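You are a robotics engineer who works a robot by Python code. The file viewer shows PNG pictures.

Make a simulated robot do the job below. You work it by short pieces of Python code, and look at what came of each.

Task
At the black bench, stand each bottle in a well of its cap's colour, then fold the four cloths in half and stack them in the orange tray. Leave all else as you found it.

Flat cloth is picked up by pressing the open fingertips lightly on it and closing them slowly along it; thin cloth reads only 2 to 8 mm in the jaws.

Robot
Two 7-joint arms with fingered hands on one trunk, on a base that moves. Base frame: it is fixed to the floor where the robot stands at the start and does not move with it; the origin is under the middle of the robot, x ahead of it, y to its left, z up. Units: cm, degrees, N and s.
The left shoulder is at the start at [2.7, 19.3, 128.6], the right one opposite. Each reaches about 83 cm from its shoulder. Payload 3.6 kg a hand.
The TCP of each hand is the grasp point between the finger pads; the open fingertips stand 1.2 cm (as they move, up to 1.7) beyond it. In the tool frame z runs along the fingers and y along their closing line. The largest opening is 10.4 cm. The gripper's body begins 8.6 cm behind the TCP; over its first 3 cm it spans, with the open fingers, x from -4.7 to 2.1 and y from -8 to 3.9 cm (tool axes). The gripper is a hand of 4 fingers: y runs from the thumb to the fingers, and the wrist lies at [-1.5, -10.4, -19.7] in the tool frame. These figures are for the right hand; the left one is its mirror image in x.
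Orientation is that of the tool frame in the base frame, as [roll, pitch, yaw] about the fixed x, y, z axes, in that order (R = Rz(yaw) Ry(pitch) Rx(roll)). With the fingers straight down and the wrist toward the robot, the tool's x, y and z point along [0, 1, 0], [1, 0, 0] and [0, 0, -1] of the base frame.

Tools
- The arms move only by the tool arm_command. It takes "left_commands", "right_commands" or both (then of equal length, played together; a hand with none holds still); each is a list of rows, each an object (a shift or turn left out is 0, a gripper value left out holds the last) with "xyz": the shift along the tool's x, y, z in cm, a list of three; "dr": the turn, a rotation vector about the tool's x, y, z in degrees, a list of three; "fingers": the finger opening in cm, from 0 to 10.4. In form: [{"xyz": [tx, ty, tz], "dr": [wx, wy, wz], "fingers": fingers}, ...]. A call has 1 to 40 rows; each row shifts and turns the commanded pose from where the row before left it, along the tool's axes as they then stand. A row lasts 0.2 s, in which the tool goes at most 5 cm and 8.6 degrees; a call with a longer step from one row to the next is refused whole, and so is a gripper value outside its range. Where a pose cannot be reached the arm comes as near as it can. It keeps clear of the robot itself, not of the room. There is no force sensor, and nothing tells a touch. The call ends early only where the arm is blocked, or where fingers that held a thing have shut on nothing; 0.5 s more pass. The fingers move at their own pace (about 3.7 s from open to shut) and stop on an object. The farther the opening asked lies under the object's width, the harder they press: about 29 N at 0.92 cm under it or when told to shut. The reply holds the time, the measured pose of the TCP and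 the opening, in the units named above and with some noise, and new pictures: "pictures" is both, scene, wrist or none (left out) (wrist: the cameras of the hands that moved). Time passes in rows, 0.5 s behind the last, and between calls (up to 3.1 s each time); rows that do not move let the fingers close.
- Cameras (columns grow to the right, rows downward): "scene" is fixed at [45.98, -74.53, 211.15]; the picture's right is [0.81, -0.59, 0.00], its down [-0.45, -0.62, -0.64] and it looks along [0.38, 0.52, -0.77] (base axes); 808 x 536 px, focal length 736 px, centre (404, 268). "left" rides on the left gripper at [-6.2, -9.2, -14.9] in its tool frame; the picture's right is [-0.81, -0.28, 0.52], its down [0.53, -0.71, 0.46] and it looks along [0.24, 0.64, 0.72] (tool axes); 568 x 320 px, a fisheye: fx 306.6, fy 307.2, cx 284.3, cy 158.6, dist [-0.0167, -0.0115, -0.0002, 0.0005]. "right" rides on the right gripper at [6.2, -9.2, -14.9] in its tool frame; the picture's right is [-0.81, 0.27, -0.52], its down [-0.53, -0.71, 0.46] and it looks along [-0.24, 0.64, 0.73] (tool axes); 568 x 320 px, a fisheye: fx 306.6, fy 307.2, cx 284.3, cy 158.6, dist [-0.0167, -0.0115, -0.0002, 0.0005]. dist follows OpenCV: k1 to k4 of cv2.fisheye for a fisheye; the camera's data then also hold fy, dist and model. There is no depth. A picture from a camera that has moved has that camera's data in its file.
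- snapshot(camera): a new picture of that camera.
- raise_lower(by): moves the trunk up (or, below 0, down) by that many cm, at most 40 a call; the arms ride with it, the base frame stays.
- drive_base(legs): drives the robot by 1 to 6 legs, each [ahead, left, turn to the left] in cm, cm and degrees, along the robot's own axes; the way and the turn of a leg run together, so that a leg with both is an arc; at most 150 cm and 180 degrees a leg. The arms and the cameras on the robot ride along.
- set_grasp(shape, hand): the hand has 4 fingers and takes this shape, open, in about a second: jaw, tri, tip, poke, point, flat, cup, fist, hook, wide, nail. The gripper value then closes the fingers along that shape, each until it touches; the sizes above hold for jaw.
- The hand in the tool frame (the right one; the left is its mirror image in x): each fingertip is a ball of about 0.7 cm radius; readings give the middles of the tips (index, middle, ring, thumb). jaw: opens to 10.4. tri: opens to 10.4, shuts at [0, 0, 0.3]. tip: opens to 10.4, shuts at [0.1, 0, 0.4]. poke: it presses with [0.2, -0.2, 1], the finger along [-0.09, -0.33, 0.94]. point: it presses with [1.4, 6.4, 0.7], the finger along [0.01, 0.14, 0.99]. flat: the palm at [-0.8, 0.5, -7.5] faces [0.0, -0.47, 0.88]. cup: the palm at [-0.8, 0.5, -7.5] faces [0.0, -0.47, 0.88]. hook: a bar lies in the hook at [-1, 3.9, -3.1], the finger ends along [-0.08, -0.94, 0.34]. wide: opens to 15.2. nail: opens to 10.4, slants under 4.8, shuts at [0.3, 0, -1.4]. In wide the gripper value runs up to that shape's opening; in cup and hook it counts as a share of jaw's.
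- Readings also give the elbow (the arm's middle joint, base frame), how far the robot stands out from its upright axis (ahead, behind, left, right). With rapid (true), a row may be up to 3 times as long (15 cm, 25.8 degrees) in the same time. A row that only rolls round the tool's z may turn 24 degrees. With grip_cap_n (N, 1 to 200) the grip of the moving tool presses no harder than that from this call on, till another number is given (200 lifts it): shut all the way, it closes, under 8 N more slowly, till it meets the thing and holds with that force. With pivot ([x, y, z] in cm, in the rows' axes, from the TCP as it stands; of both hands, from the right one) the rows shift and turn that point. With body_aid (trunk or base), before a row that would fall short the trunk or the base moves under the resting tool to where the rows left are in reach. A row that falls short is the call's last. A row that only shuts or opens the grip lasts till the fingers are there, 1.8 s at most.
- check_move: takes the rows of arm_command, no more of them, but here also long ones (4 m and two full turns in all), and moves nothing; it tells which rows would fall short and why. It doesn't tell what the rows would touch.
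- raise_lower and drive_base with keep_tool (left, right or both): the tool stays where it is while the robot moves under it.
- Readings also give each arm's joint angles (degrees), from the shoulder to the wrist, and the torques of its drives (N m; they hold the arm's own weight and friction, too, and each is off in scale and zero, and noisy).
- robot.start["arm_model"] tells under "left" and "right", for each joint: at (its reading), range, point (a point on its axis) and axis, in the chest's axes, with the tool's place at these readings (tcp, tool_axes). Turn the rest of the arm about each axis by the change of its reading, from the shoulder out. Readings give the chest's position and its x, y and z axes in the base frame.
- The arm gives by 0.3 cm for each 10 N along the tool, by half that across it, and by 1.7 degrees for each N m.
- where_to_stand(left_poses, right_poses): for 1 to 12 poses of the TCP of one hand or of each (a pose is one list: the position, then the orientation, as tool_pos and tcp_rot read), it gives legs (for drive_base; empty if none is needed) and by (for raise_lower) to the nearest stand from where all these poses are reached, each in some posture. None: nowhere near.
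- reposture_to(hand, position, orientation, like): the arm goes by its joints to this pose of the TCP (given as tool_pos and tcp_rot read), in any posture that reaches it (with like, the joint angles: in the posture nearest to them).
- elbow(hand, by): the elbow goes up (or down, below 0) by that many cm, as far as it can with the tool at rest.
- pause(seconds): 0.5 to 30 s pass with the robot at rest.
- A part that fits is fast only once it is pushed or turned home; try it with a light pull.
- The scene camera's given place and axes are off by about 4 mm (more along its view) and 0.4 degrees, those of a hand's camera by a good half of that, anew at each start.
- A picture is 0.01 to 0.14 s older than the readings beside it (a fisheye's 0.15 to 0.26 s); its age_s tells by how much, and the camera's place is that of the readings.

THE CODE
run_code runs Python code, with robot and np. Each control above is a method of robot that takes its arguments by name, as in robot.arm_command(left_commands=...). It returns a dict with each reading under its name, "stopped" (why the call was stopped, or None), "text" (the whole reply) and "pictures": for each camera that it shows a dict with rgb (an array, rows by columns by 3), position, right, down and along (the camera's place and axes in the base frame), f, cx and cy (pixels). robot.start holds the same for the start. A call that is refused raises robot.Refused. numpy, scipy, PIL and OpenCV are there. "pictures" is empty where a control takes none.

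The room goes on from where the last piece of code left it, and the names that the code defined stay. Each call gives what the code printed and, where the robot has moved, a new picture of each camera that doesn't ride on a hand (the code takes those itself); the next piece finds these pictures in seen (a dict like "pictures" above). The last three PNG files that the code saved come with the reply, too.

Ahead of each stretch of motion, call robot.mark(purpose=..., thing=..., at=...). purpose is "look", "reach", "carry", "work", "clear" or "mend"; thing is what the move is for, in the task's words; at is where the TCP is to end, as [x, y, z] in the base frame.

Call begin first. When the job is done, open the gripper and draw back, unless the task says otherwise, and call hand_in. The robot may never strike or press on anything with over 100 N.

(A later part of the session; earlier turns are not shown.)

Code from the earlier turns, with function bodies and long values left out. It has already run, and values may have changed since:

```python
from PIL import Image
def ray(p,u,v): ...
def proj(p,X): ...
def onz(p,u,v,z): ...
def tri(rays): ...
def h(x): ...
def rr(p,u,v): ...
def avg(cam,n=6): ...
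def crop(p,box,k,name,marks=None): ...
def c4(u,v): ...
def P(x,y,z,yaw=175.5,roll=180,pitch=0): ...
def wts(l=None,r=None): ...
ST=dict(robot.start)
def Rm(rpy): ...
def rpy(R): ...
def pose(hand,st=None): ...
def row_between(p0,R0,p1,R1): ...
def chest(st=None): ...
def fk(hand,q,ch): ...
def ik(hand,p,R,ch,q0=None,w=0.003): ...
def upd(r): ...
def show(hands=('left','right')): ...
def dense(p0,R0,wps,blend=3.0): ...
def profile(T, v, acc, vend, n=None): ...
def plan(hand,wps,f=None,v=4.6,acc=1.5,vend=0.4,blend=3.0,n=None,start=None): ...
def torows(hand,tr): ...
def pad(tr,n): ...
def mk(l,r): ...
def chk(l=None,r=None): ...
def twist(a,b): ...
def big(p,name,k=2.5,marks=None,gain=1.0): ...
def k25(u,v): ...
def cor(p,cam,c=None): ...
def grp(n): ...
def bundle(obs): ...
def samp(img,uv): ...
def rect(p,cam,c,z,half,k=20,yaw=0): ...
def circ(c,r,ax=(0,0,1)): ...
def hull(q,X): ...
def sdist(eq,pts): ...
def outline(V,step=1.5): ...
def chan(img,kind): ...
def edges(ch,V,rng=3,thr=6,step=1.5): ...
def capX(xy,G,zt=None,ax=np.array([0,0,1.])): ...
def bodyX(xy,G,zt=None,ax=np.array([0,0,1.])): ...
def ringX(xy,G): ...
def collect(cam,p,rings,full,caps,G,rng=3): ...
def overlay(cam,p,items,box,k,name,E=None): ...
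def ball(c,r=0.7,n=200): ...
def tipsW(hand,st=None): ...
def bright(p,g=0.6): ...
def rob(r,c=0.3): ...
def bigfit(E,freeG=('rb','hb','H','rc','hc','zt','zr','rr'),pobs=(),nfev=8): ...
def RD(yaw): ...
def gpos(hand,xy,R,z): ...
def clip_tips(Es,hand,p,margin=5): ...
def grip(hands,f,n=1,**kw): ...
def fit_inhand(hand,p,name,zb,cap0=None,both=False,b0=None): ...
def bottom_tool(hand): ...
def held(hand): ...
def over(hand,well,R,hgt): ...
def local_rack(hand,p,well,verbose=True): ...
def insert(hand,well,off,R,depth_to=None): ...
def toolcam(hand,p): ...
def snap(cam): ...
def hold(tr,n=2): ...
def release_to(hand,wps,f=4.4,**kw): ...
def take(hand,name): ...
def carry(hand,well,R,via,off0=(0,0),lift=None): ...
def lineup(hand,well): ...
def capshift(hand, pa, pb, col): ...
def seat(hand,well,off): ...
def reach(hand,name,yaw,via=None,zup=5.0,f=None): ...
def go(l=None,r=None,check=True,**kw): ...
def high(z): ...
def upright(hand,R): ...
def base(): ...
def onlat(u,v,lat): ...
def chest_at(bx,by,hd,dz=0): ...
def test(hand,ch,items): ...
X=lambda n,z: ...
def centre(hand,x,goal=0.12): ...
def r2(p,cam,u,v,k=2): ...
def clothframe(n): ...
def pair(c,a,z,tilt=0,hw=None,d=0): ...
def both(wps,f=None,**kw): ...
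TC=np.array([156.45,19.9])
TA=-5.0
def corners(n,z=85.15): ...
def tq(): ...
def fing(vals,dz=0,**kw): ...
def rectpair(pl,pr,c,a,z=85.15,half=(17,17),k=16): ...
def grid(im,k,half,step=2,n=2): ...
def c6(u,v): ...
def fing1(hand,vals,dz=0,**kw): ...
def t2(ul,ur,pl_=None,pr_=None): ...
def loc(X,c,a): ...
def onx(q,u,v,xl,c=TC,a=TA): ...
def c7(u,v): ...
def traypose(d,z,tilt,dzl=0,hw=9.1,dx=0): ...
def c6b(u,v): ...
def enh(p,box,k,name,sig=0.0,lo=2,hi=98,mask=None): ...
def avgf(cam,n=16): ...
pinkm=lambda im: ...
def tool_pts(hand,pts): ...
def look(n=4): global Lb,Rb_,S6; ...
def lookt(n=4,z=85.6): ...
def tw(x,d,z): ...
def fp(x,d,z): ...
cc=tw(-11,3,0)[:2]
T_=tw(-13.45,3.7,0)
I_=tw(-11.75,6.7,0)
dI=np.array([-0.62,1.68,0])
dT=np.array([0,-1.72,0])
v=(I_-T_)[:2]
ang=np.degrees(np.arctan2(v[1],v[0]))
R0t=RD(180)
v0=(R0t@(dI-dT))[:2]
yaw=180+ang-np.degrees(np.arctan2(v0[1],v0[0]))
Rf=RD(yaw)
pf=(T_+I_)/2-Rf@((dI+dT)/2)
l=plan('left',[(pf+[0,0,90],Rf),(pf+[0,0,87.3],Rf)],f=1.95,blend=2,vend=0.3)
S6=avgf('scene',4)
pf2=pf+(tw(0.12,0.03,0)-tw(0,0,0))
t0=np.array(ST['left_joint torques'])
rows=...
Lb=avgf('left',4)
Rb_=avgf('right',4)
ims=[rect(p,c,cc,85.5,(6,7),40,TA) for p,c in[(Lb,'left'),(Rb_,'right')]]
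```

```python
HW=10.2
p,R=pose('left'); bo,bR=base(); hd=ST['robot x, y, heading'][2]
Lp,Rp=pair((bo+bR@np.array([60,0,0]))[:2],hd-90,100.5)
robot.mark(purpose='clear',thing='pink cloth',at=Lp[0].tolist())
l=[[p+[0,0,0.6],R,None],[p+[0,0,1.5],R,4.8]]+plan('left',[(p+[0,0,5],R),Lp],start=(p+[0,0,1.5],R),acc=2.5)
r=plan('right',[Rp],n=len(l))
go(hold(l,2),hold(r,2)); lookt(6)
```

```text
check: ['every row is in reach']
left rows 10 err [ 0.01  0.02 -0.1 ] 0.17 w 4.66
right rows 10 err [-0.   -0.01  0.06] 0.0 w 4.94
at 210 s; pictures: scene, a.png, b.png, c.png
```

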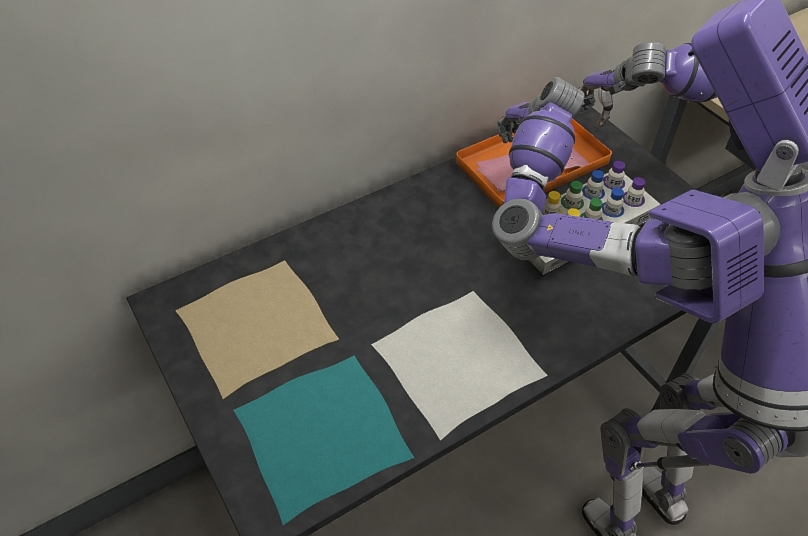

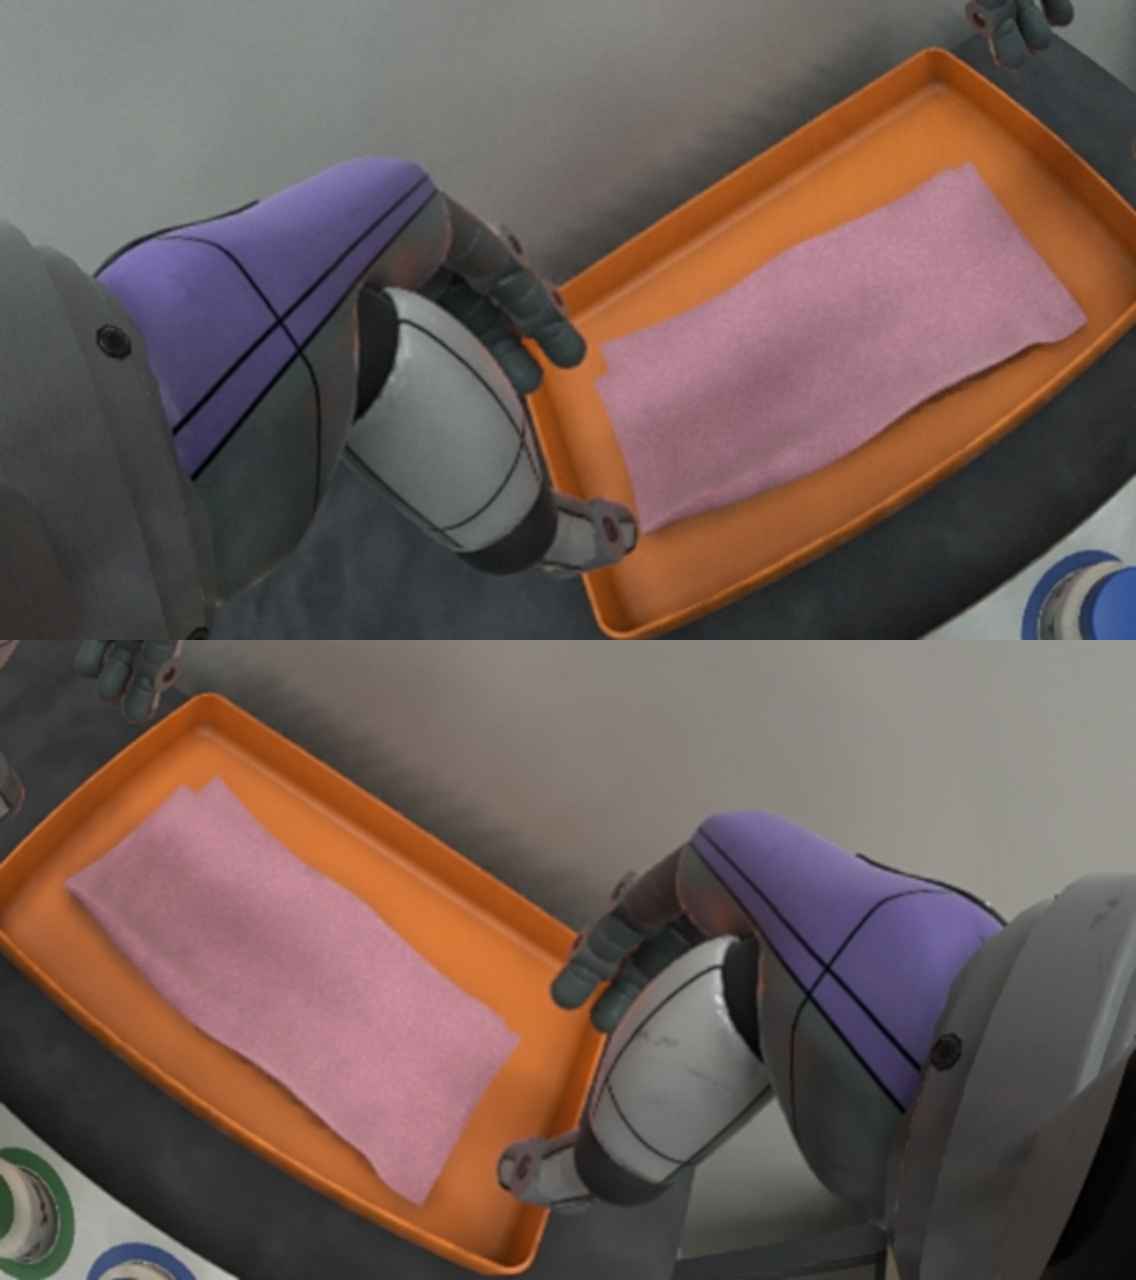

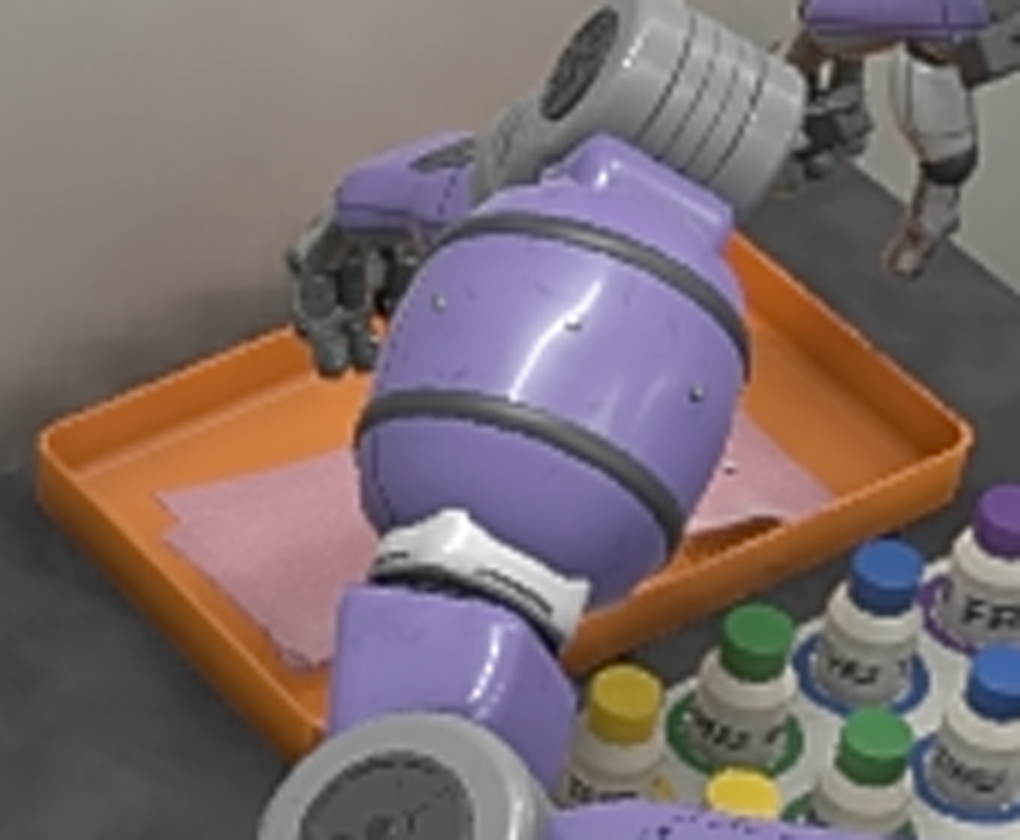

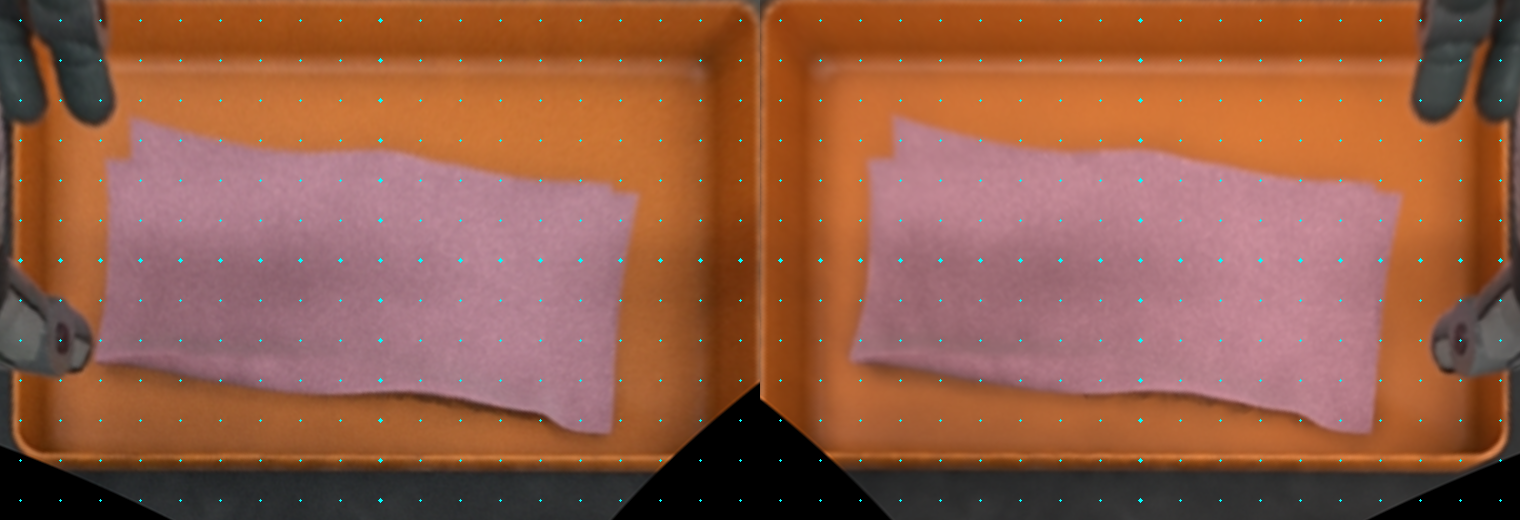

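```python
def ydir(a): return np.array([-np.sin(np.radians(a)),np.cos(np.radians(a))])
def xdir(a): return np.array([np.cos(np.radians(a)),np.sin(np.radians(a))])
cW,aW=clothframe('white'); cW=cW+0.35*xdir(aW)
st=np.r_[cW-48*ydir(aW),90+aW]; print(st)
robot.mark(purpose='reach',thing='white cloth',at=[cW[0],cW[1],86.2])
o=upd(robot.drive_base(legs=[twist(ST['robot x, y, heading'],st)])); show()
l,r=both([pair(cW,aW,92,1.5,d=0.1),pair(cW,aW,86.8,1.5,d=0.1)],blend=3,vend=0.3,f=4.8)
chk(l,r)
for hd,i in(('left',0),('right',1)): test(hd,chest(),[('w',)+pair(cW,aW,86.2,1.5)[i]])
look(3)
Image.fromarray(grid(rectpair(Lb,Rb_,cW,aW,k=18),18,(17,17))).save('c.png')
```

```text
[100.87 -62.83  86.08]
left [94.97, -1.92, 100.4] [-179.9, 0.2, 175.8] w 4.66 q [90.1, 29.4, -53.1, 98.0, 39.3, -92.0, 49.3] el [70.8, -27.5, 109.0]
right [115.3, -3.37, 100.54] [-179.9, 0.1, 176.0] w 4.94 q [101.5, 34.3, -69.5, 98.0, 48.2, -84.3, 58.0] el [137.9, -31.8, 113.9]
t 214.6 base [100.88, -62.54, 85.9] chest [101.35, -57.87, 120.5] [0.0632, 0.8989, -0.4336] [-42.8, 10.8] [66.0, 26.0, 40.0, 42.0]
check: ['every row is in reach']
  left w z=86 err=0.00 q=[ 67  41 -61 122  20 -87  66] elbow=[ 65. -36. 101.]
  right w z=86 err=0.00 q=[ 81  44 -79 122  25 -82  77] elbow=[142. -38. 106.]
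at 215 s; pictures: scene, a.png, c.png
```

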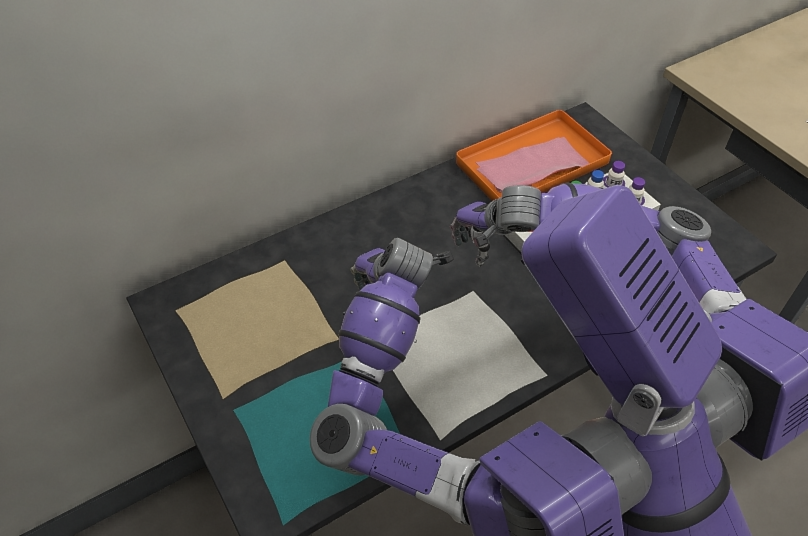

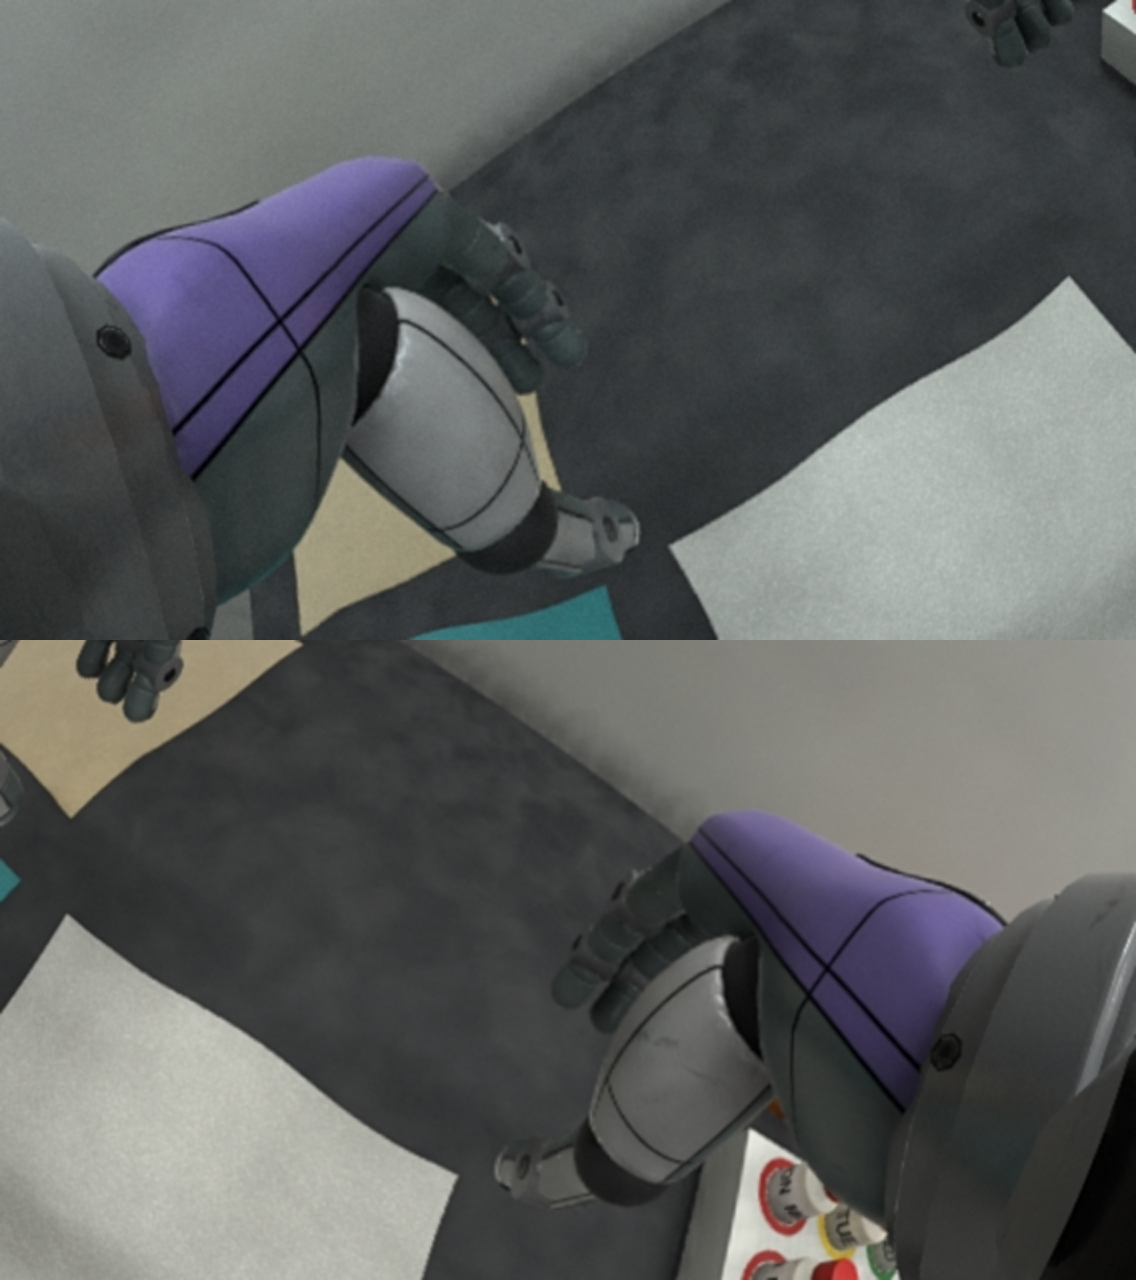

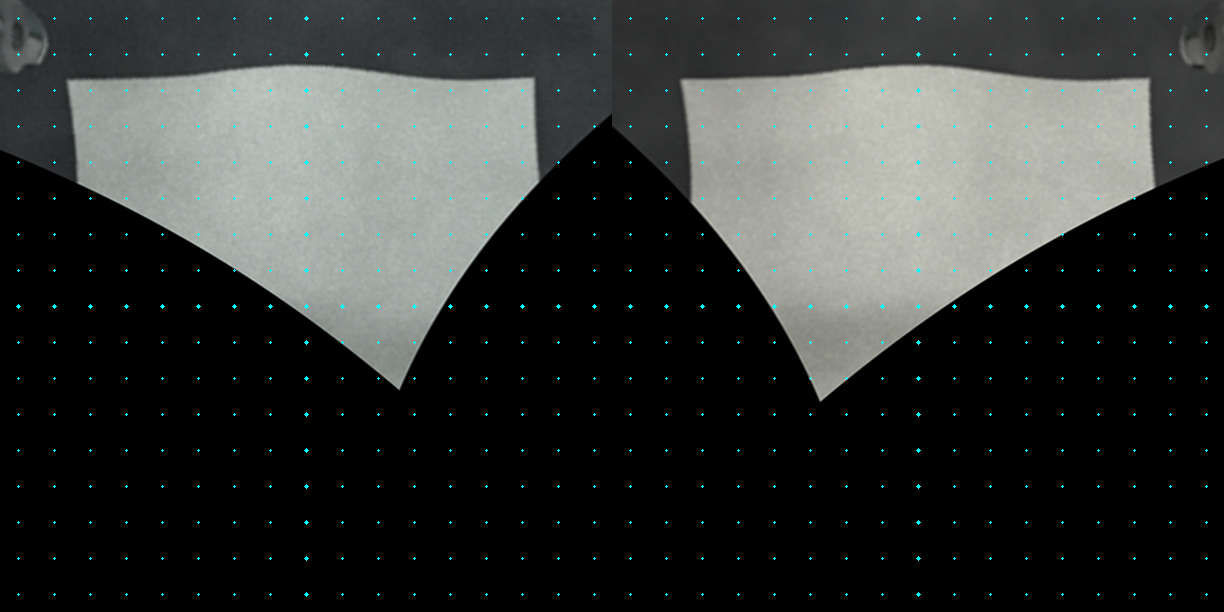

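```python
def press(c,a,f=5.2,zc=85.95,tilt=1.2,d=0.1):
    l,r=both([pair(c,a,92,tilt,d=d),pair(c,a,86.7,tilt,d=d)],blend=3,vend=0.5,f=f)
    for z in(86.3,zc):
        Lp,Rp=pair(c,a,z,tilt,d=d); l.append([*Lp,None]); r.append([*Rp,None])
    go(l,r); tq(); print([np.round(t[2],2) for hd in('left','right') for t in tipsW(hd)])
def lookc(c,a,prev=None,n=4):
    look(n); im=grid(rectpair(Lb,Rb_,c,a,k=18),18,(17,17))
    Image.fromarray(im if prev is None else np.vstack([prev,im])).save('c.png'); return im
press(cW,aW); im0=lookc(cW,aW)
robot.mark(purpose='work',thing='white cloth',at=[cW[0],cW[1],86.2])
fing([4.8,4.4,4.0,3.6,3.2]); print([np.round(t[2],2) for hd in('left','right') for t in tipsW(hd)])
lookc(cW,aW,im0);
```

```text
check: ['every row is in reach']
left rows 10 err [ 0.03 -0.01  0.3 ] 0.31 w 5.11
right rows 10 err [-0.01 -0.01  0.3 ] 0.29 w 5.15
  left z 86.25 tq [9.56, 2.61, 3.9, 2.67, -0.01, -0.09, 0.02] tips [[-0.74, 3.29, 0.41], [1.05, 3.26, 0.45], [2.68, 3.3, -0.03], [0.08, -3.35, 0.3]]
  right z 86.25 tq [9.64, 2.17, 4.3, 2.2, -0.17, -0.04, 0.06] tips [[0.63, 3.26, 0.42], [-1.08, 3.31, 0.39], [-2.87, 3.3, 0.0], [-0.05, -3.42, 0.3]]
[np.float64(85.9), np.float64(85.86), np.float64(86.34), np.float64(85.89), np.float64(85.89), np.float64(85.91), np.float64(86.3), np.float64(85.89)]
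w 3.06 2.88 219.3
  left z 86.21 tq [9.4, 3.05, 3.5, 3.21, 0.32, -0.34, 0.05] tips [[-0.56, 2.28, 0.43], [1.15, 2.32, 0.41], [2.69, 2.3, -0.01], [0.01, -2.0, 0.15]]
  right z 86.21 tq [9.17, 2.62, 4.0, 2.96, 0.17, -0.26, 0.04] tips [[0.61, 2.23, 0.43], [-1.05, 2.15, 0.45], [-2.83, 2.34, -0.02], [-0.04, -1.7, 0.3]]
[np.float64(85.84), np.float64(85.85), np.float64(86.27), np.float64(86.01), np.float64(85.83), np.float64(85.81), np.float64(86.27), np.float64(85.87)]
at 220 s; pictures: scene, a.png, c.png
```

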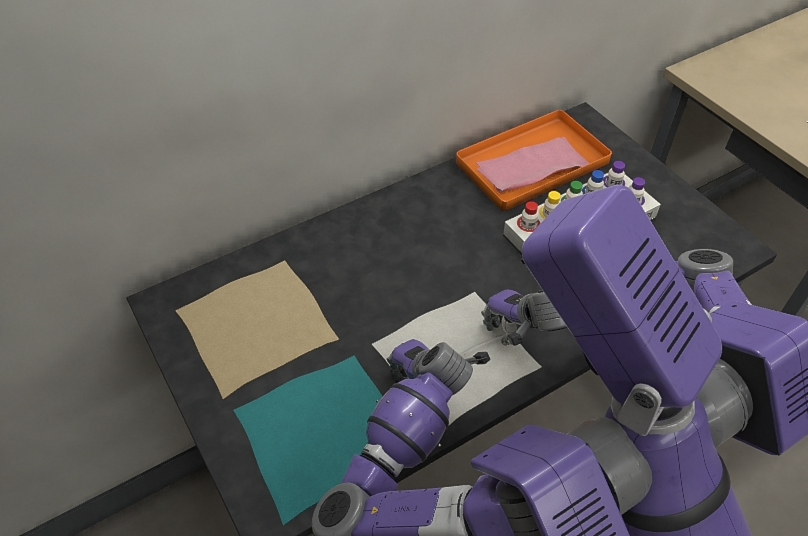

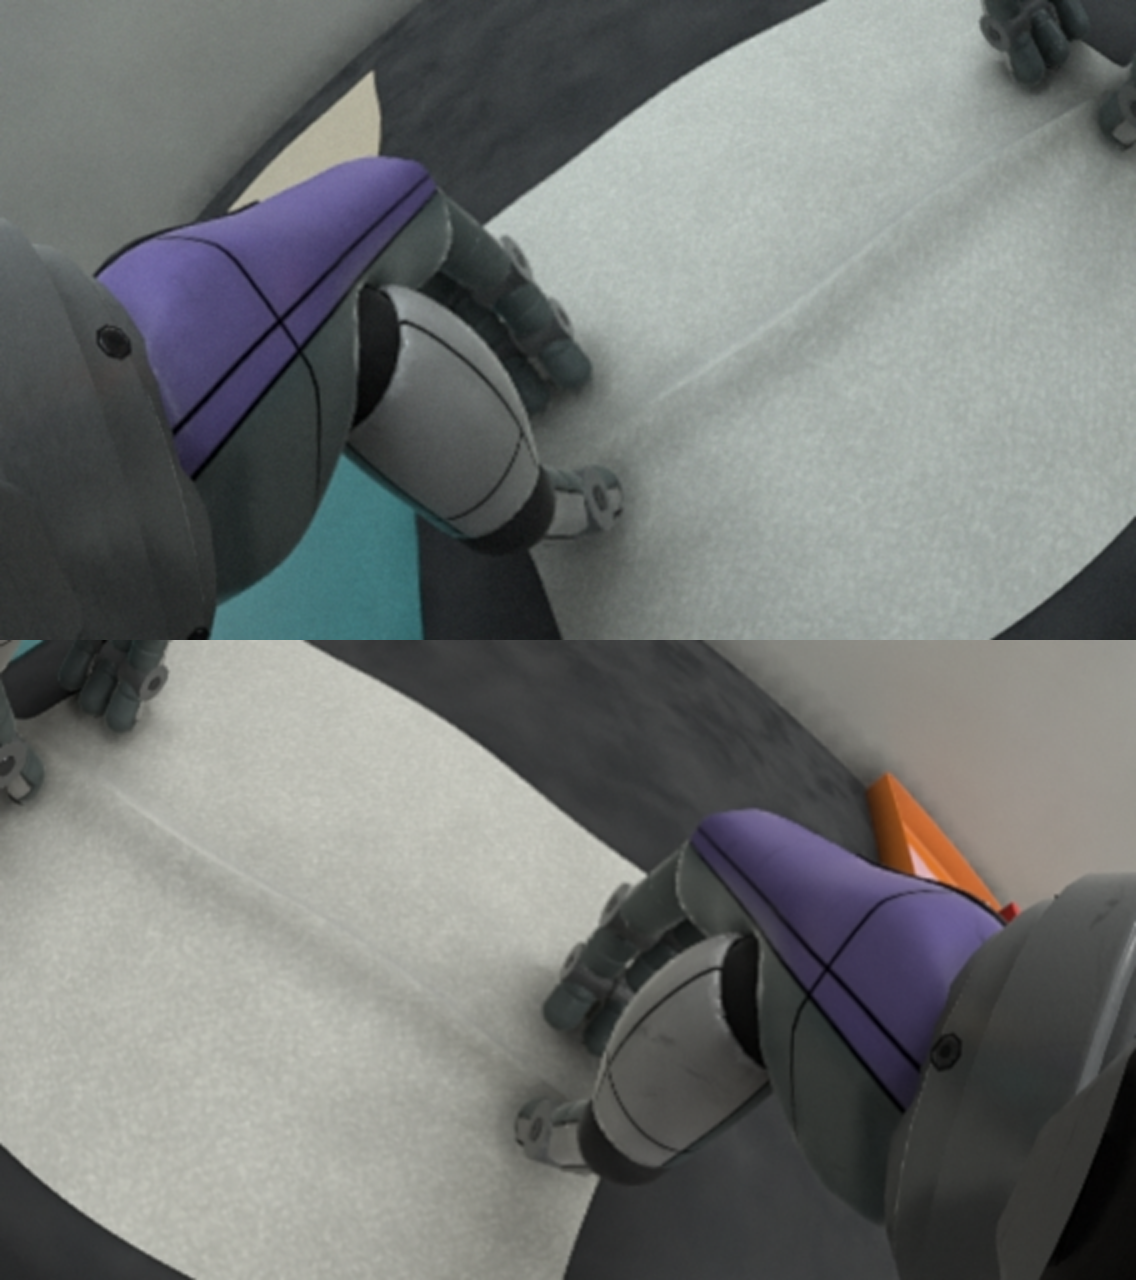

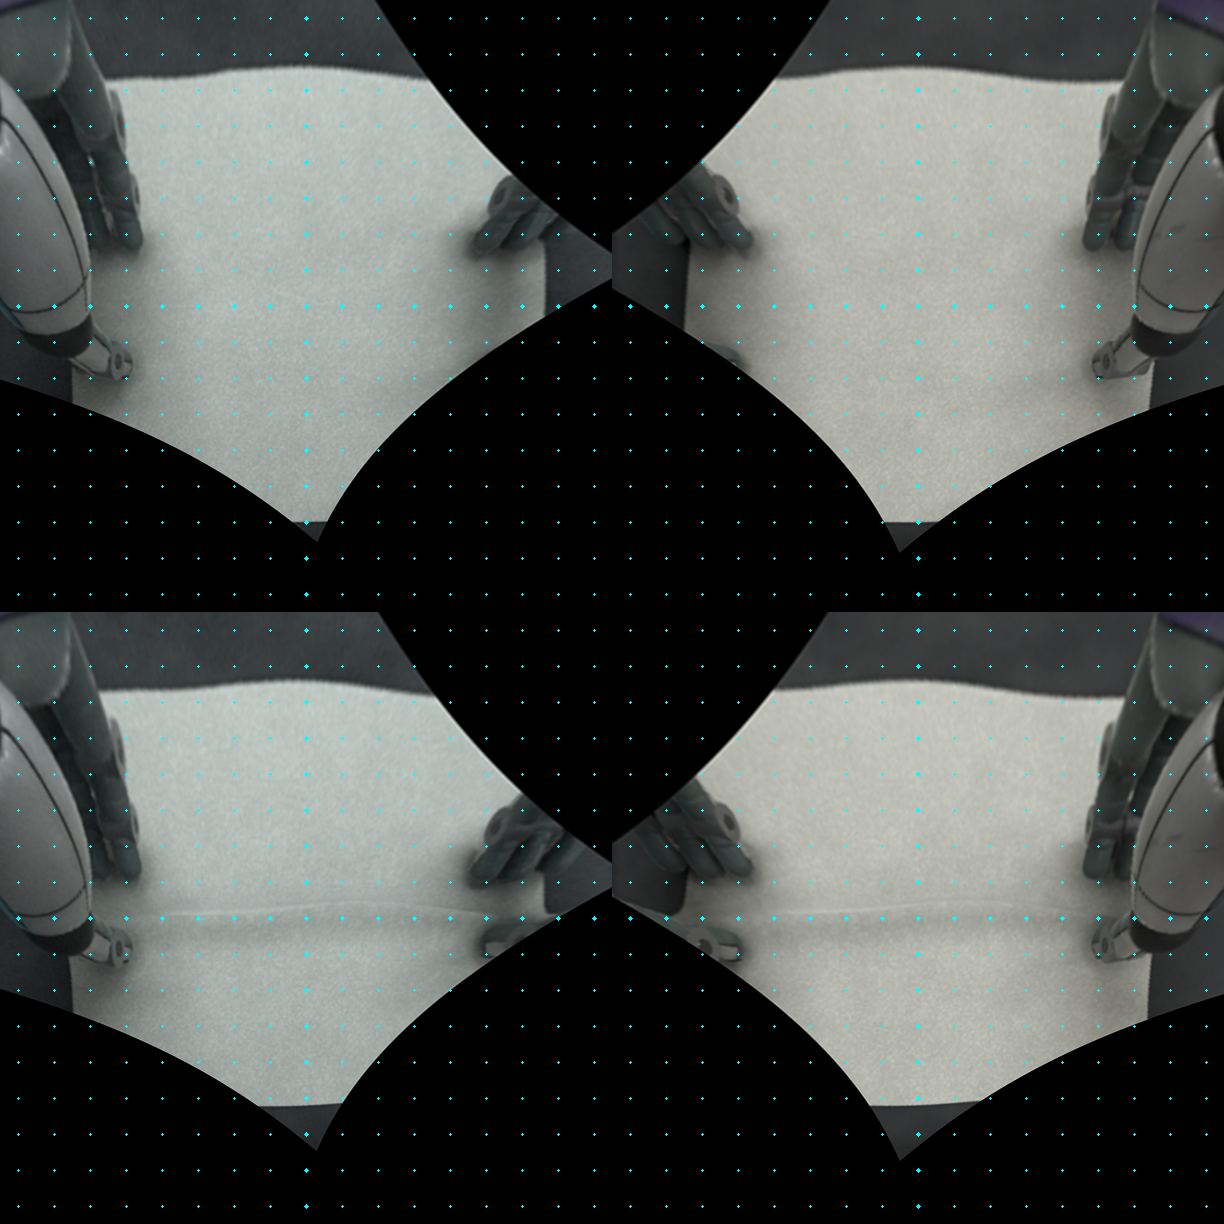

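```python
im1=grid(rectpair(Lb,Rb_,cW,aW,k=18),18,(17,17))
def close_adv(seq):
    pl,Rl=pose('left'); pr,Rr=pose('right'); kw={}
    for hd,R in(('left',Rl),('right',Rr)):
        y=R[:,1].copy(); y[2]=0; y/=np.linalg.norm(y)
        kw[hd+'_commands']=[dict(xyz=[float(t) for t in R.T@(y*a)],fingers=float(f)) for f,a in seq]
    o=upd(robot.arm_command(**kw)); print('w',ST['left_gripper_width'],ST['right_gripper_width']); tq()
close_adv([(2.6,.3),(2.2,.3),(1.8,.3),(1.4,.3)])
print([np.round(loc(t,cW,aW),2) for hd in('left','right') for t in tipsW(hd)])
lookc(cW,aW,im1);
```

```text
w 1.37 1.54
  left z 86.08 tq [11.65, 3.07, 4.94, 2.8, -0.58, 0.06, 0.08] tips [[-0.52, 1.09, 0.14], [1.06, 1.0, 0.19], [2.69, 1.09, 0.08], [-0.25, -0.36, -0.12]]
  right z 86.05 tq [11.13, 2.44, 5.23, 1.8, -0.8, -0.03, 0.19] tips [[0.47, 0.98, 0.24], [-1.15, 1.05, 0.19], [-2.85, 1.23, -0.01], [0.16, -0.37, -0.1]]
[array([-9.69,  2.29, 85.96]), array([-11.27,   2.21,  85.91]), array([-12.9 ,   2.3 ,  86.02]), array([-9.96,  0.84, 86.19]), array([ 9.67,  2.2 , 85.83]), array([11.29,  2.26, 85.88]), array([13.  ,  2.44, 86.07]), array([ 9.99,  0.84, 86.14])]
at 221 s; pictures: scene, a.png, c.png
```

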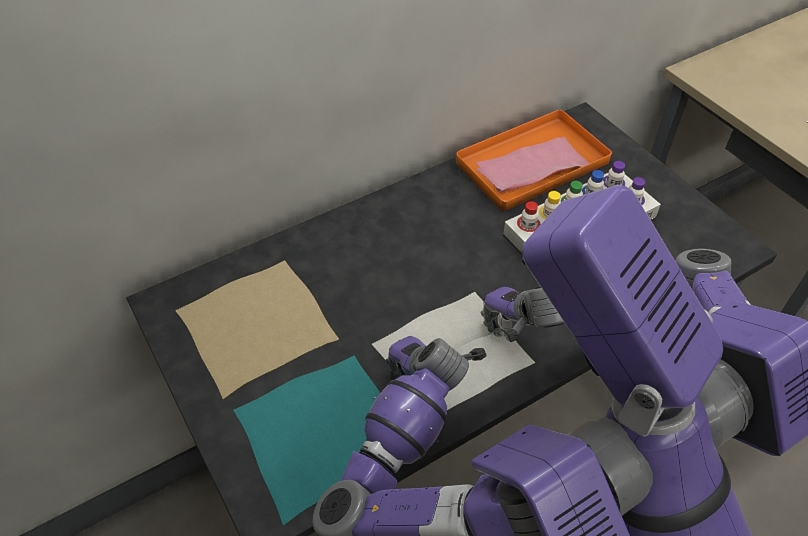

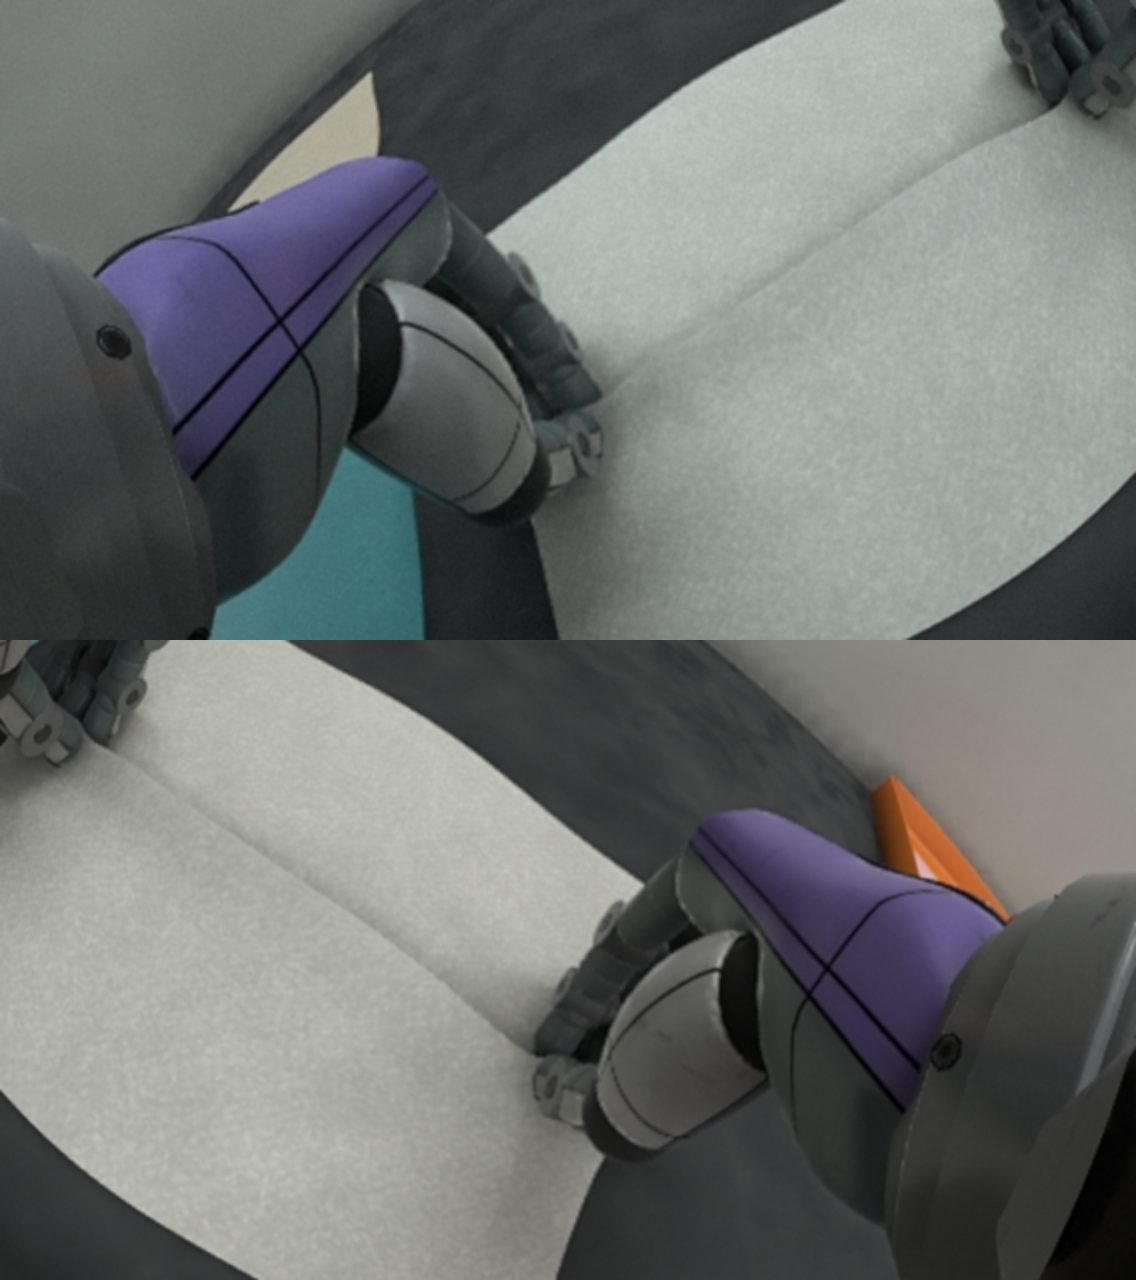

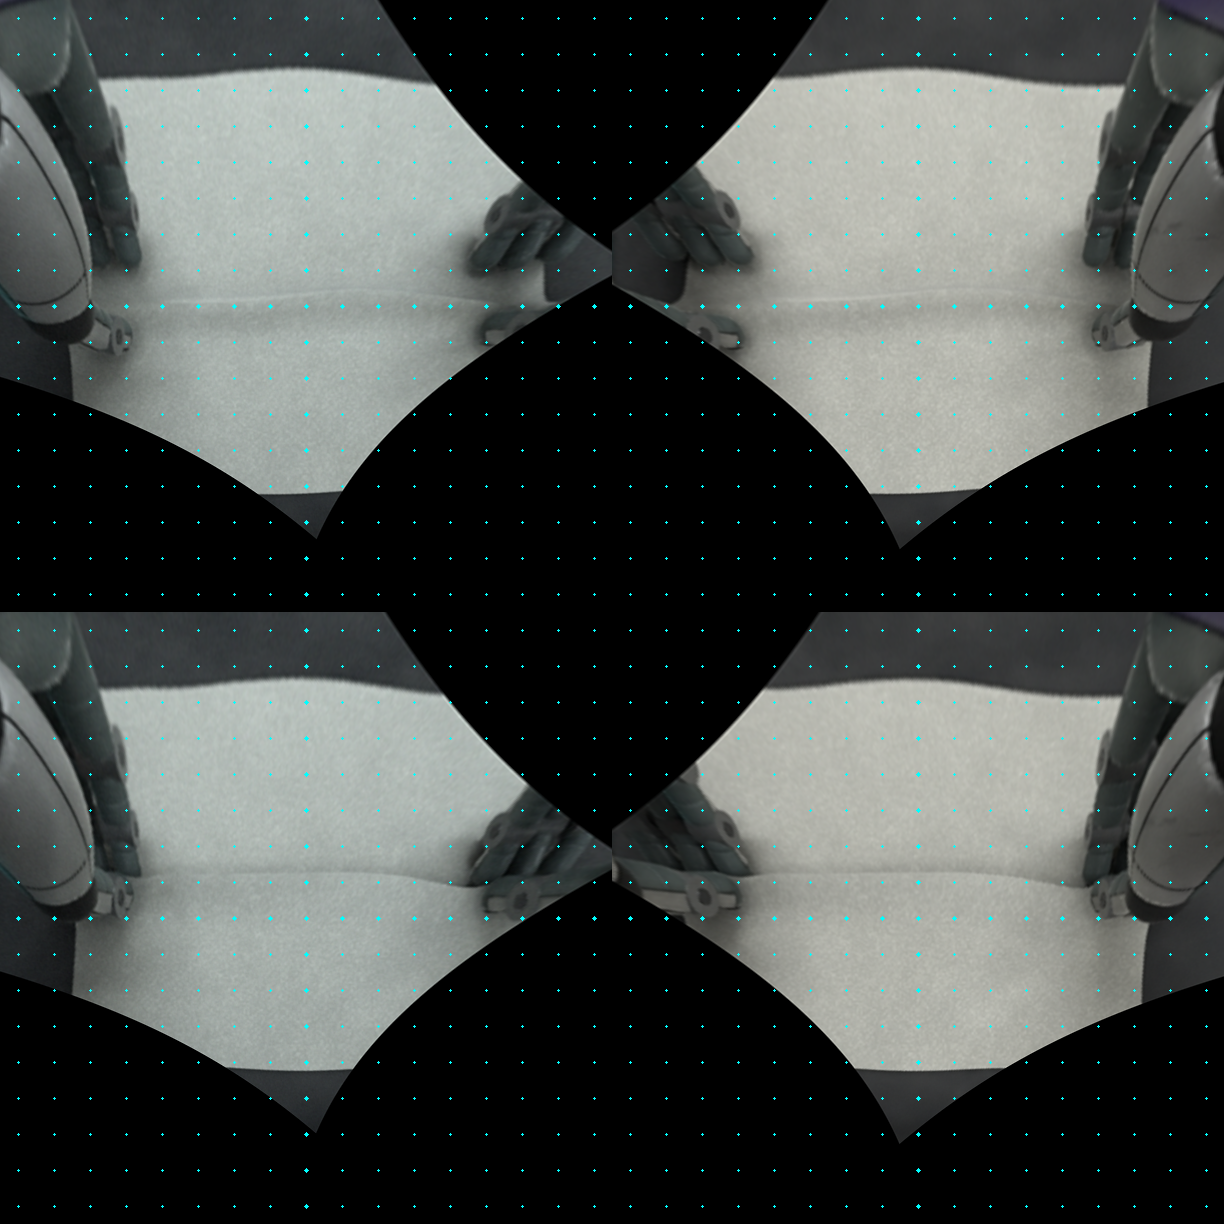

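```python
close_adv([(0,.1),(0,.1),(0,0)])
def midpt():
    pl,pr=pose('left')[0],pose('right')[0]; return (pl+pr)[:2]/2,np.linalg.norm(pl-pr)/2
cm,hw=midpt(); print(hw)
l,r=both([pair(cm,aW,93,3,hw=hw)],v=1.8,acc=0.6)
go(hold(l,1),hold(r,1)); tq(); look(3)
```

```text
w 0.68 0.56
  left z 86.13 tq [11.49, 2.93, 5.02, 2.56, -0.53, 0.06, 0.07] tips [[-0.59, 0.93, 0.3], [1.12, 0.83, 0.2], [2.75, 0.59, 0.08], [-0.03, -0.43, 0.09]]
  right z 86.09 tq [10.26, 2.3, 4.64, 2.55, -0.5, -0.05, 0.17] tips [[0.62, 0.81, 0.22], [-1.08, 0.59, 0.28], [-2.76, 0.52, 0.01], [0.03, -0.01, -0.11]]
10.198051284436646
check: ['every row is in reach']
STOPPED: stopped in row 6 (right hand): the held thing left the tool; the commanded pose is now the measured one
left rows 8 err [-0.04  0.05 -1.23] 0.58 w 0.34
right rows 8 err [ 0.    0.05 -1.23] 0.36 w 0.0
['stopped in row 6 (right hand): the held thing left the tool; the commanded pose is now the measured one']
  left z 91.77 tq [12.94, 1.93, 6.13, 3.04, -0.52, 0.18, 0.05] tips [[-0.58, 0.9, 0.35], [1.1, 0.72, 0.31], [2.67, 0.4, 0.11], [-0.08, -0.31, 0.11]]
  right z 91.77 tq [11.63, 1.44, 6.08, 2.62, -0.71, 0.13, 0.17] tips [[0.55, 0.62, 0.43], [-1.14, 0.24, 0.37], [-2.81, 0.27, 0.06], [-0.05, -0.35, 0.33]]
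at 224 s; pictures: scene, a.png
```

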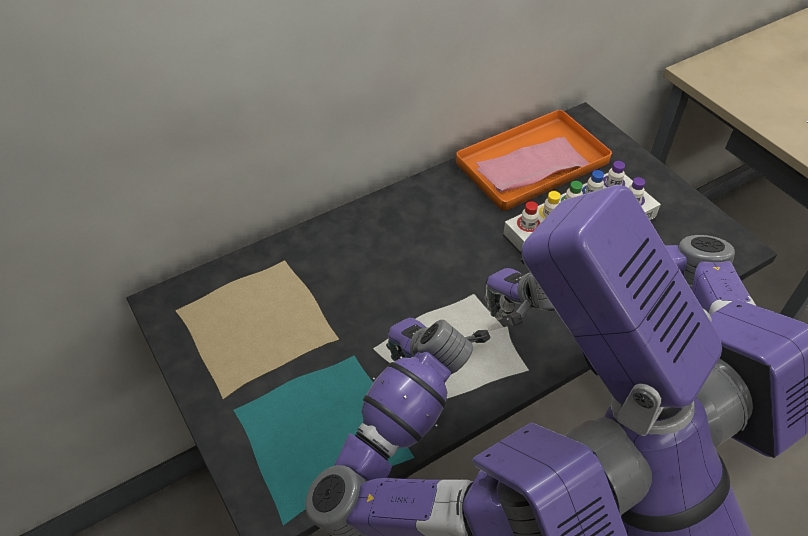

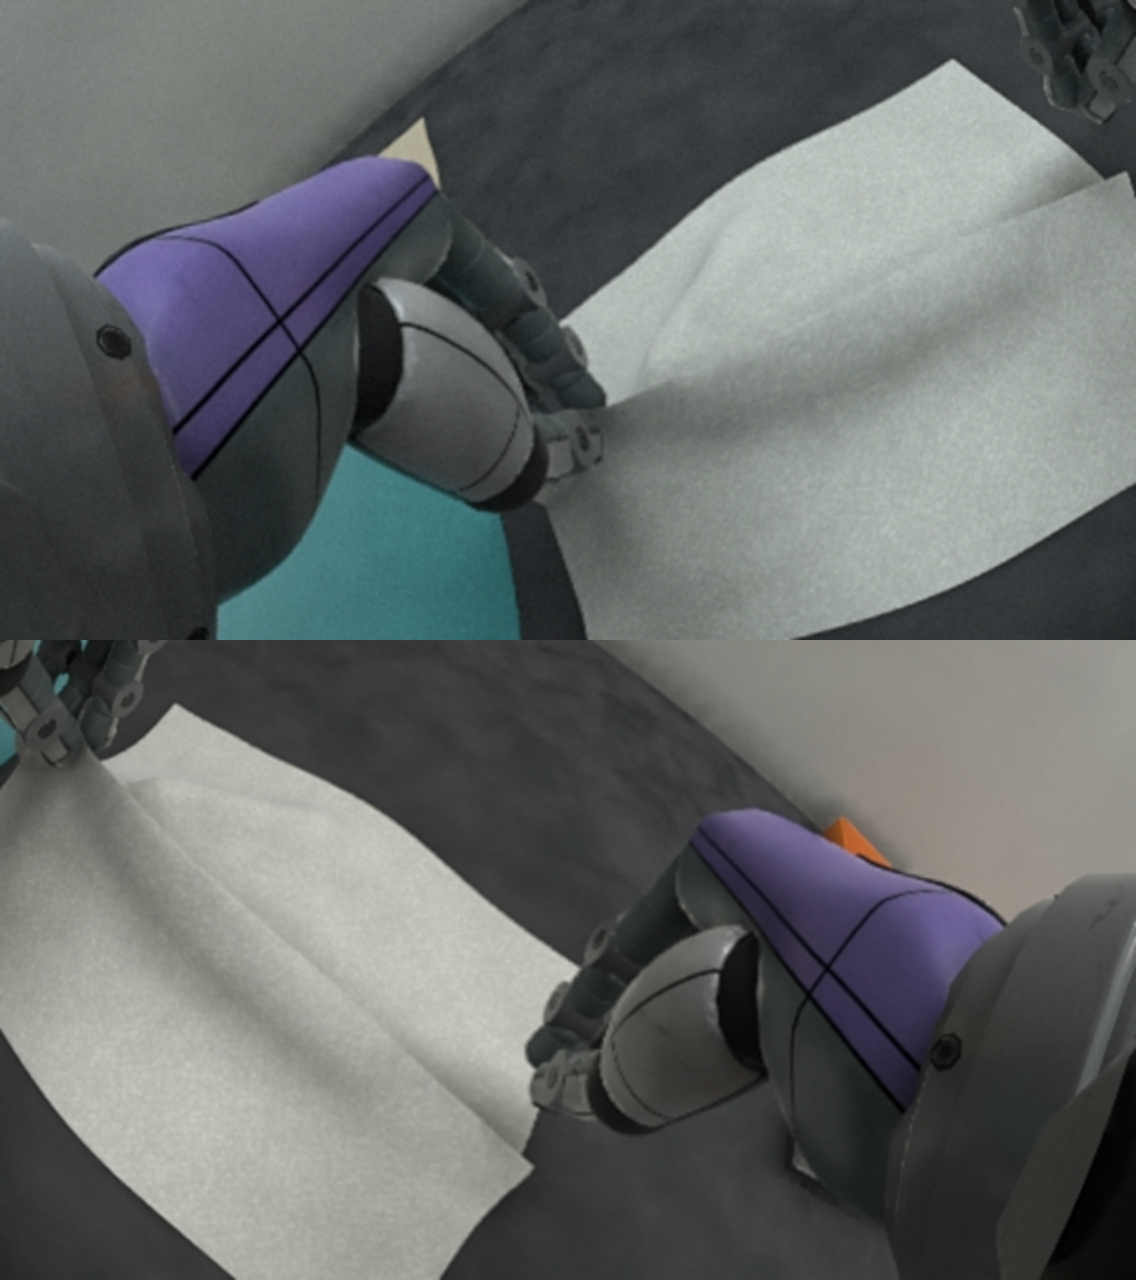

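```python
look(8)
X_,e=t2((1128,172),(533,525)); print('apex',loc(X_,cW,aW),e)
print('FR',loc(onz(cor(Lb,'left'),h(951),h(60),85.15),cW,aW),'FL',loc(onz(cor(Rb_,'right'),h(176),h(63),85.15),cW,aW))
qs=cor(S6,'scene'); crop(S6,(360,275,560,420),6,'b.png')
print(loc(pose('left')[0],cW,aW),loc(pose('right')[0],cW,aW))
Image.fromarray(np.hstack([grid(rectpair(Lb,Rb_,cW,aW,k=14),14,(17,17)),grid(rect(S6,'scene',cW,85.15,(17,17),14,aW),14,(17,17),n=1)])).save('c.png')
```

```text
apex [12.36  0.36 86.78] [0.03, 0.03]
FR [12.32 12.02 85.15] FL [-13.3   11.57  85.15]
[-10.2    1.48  91.77] [10.24  1.49 91.77]
at 224 s; pictures: a.png, b.png, c.png
```

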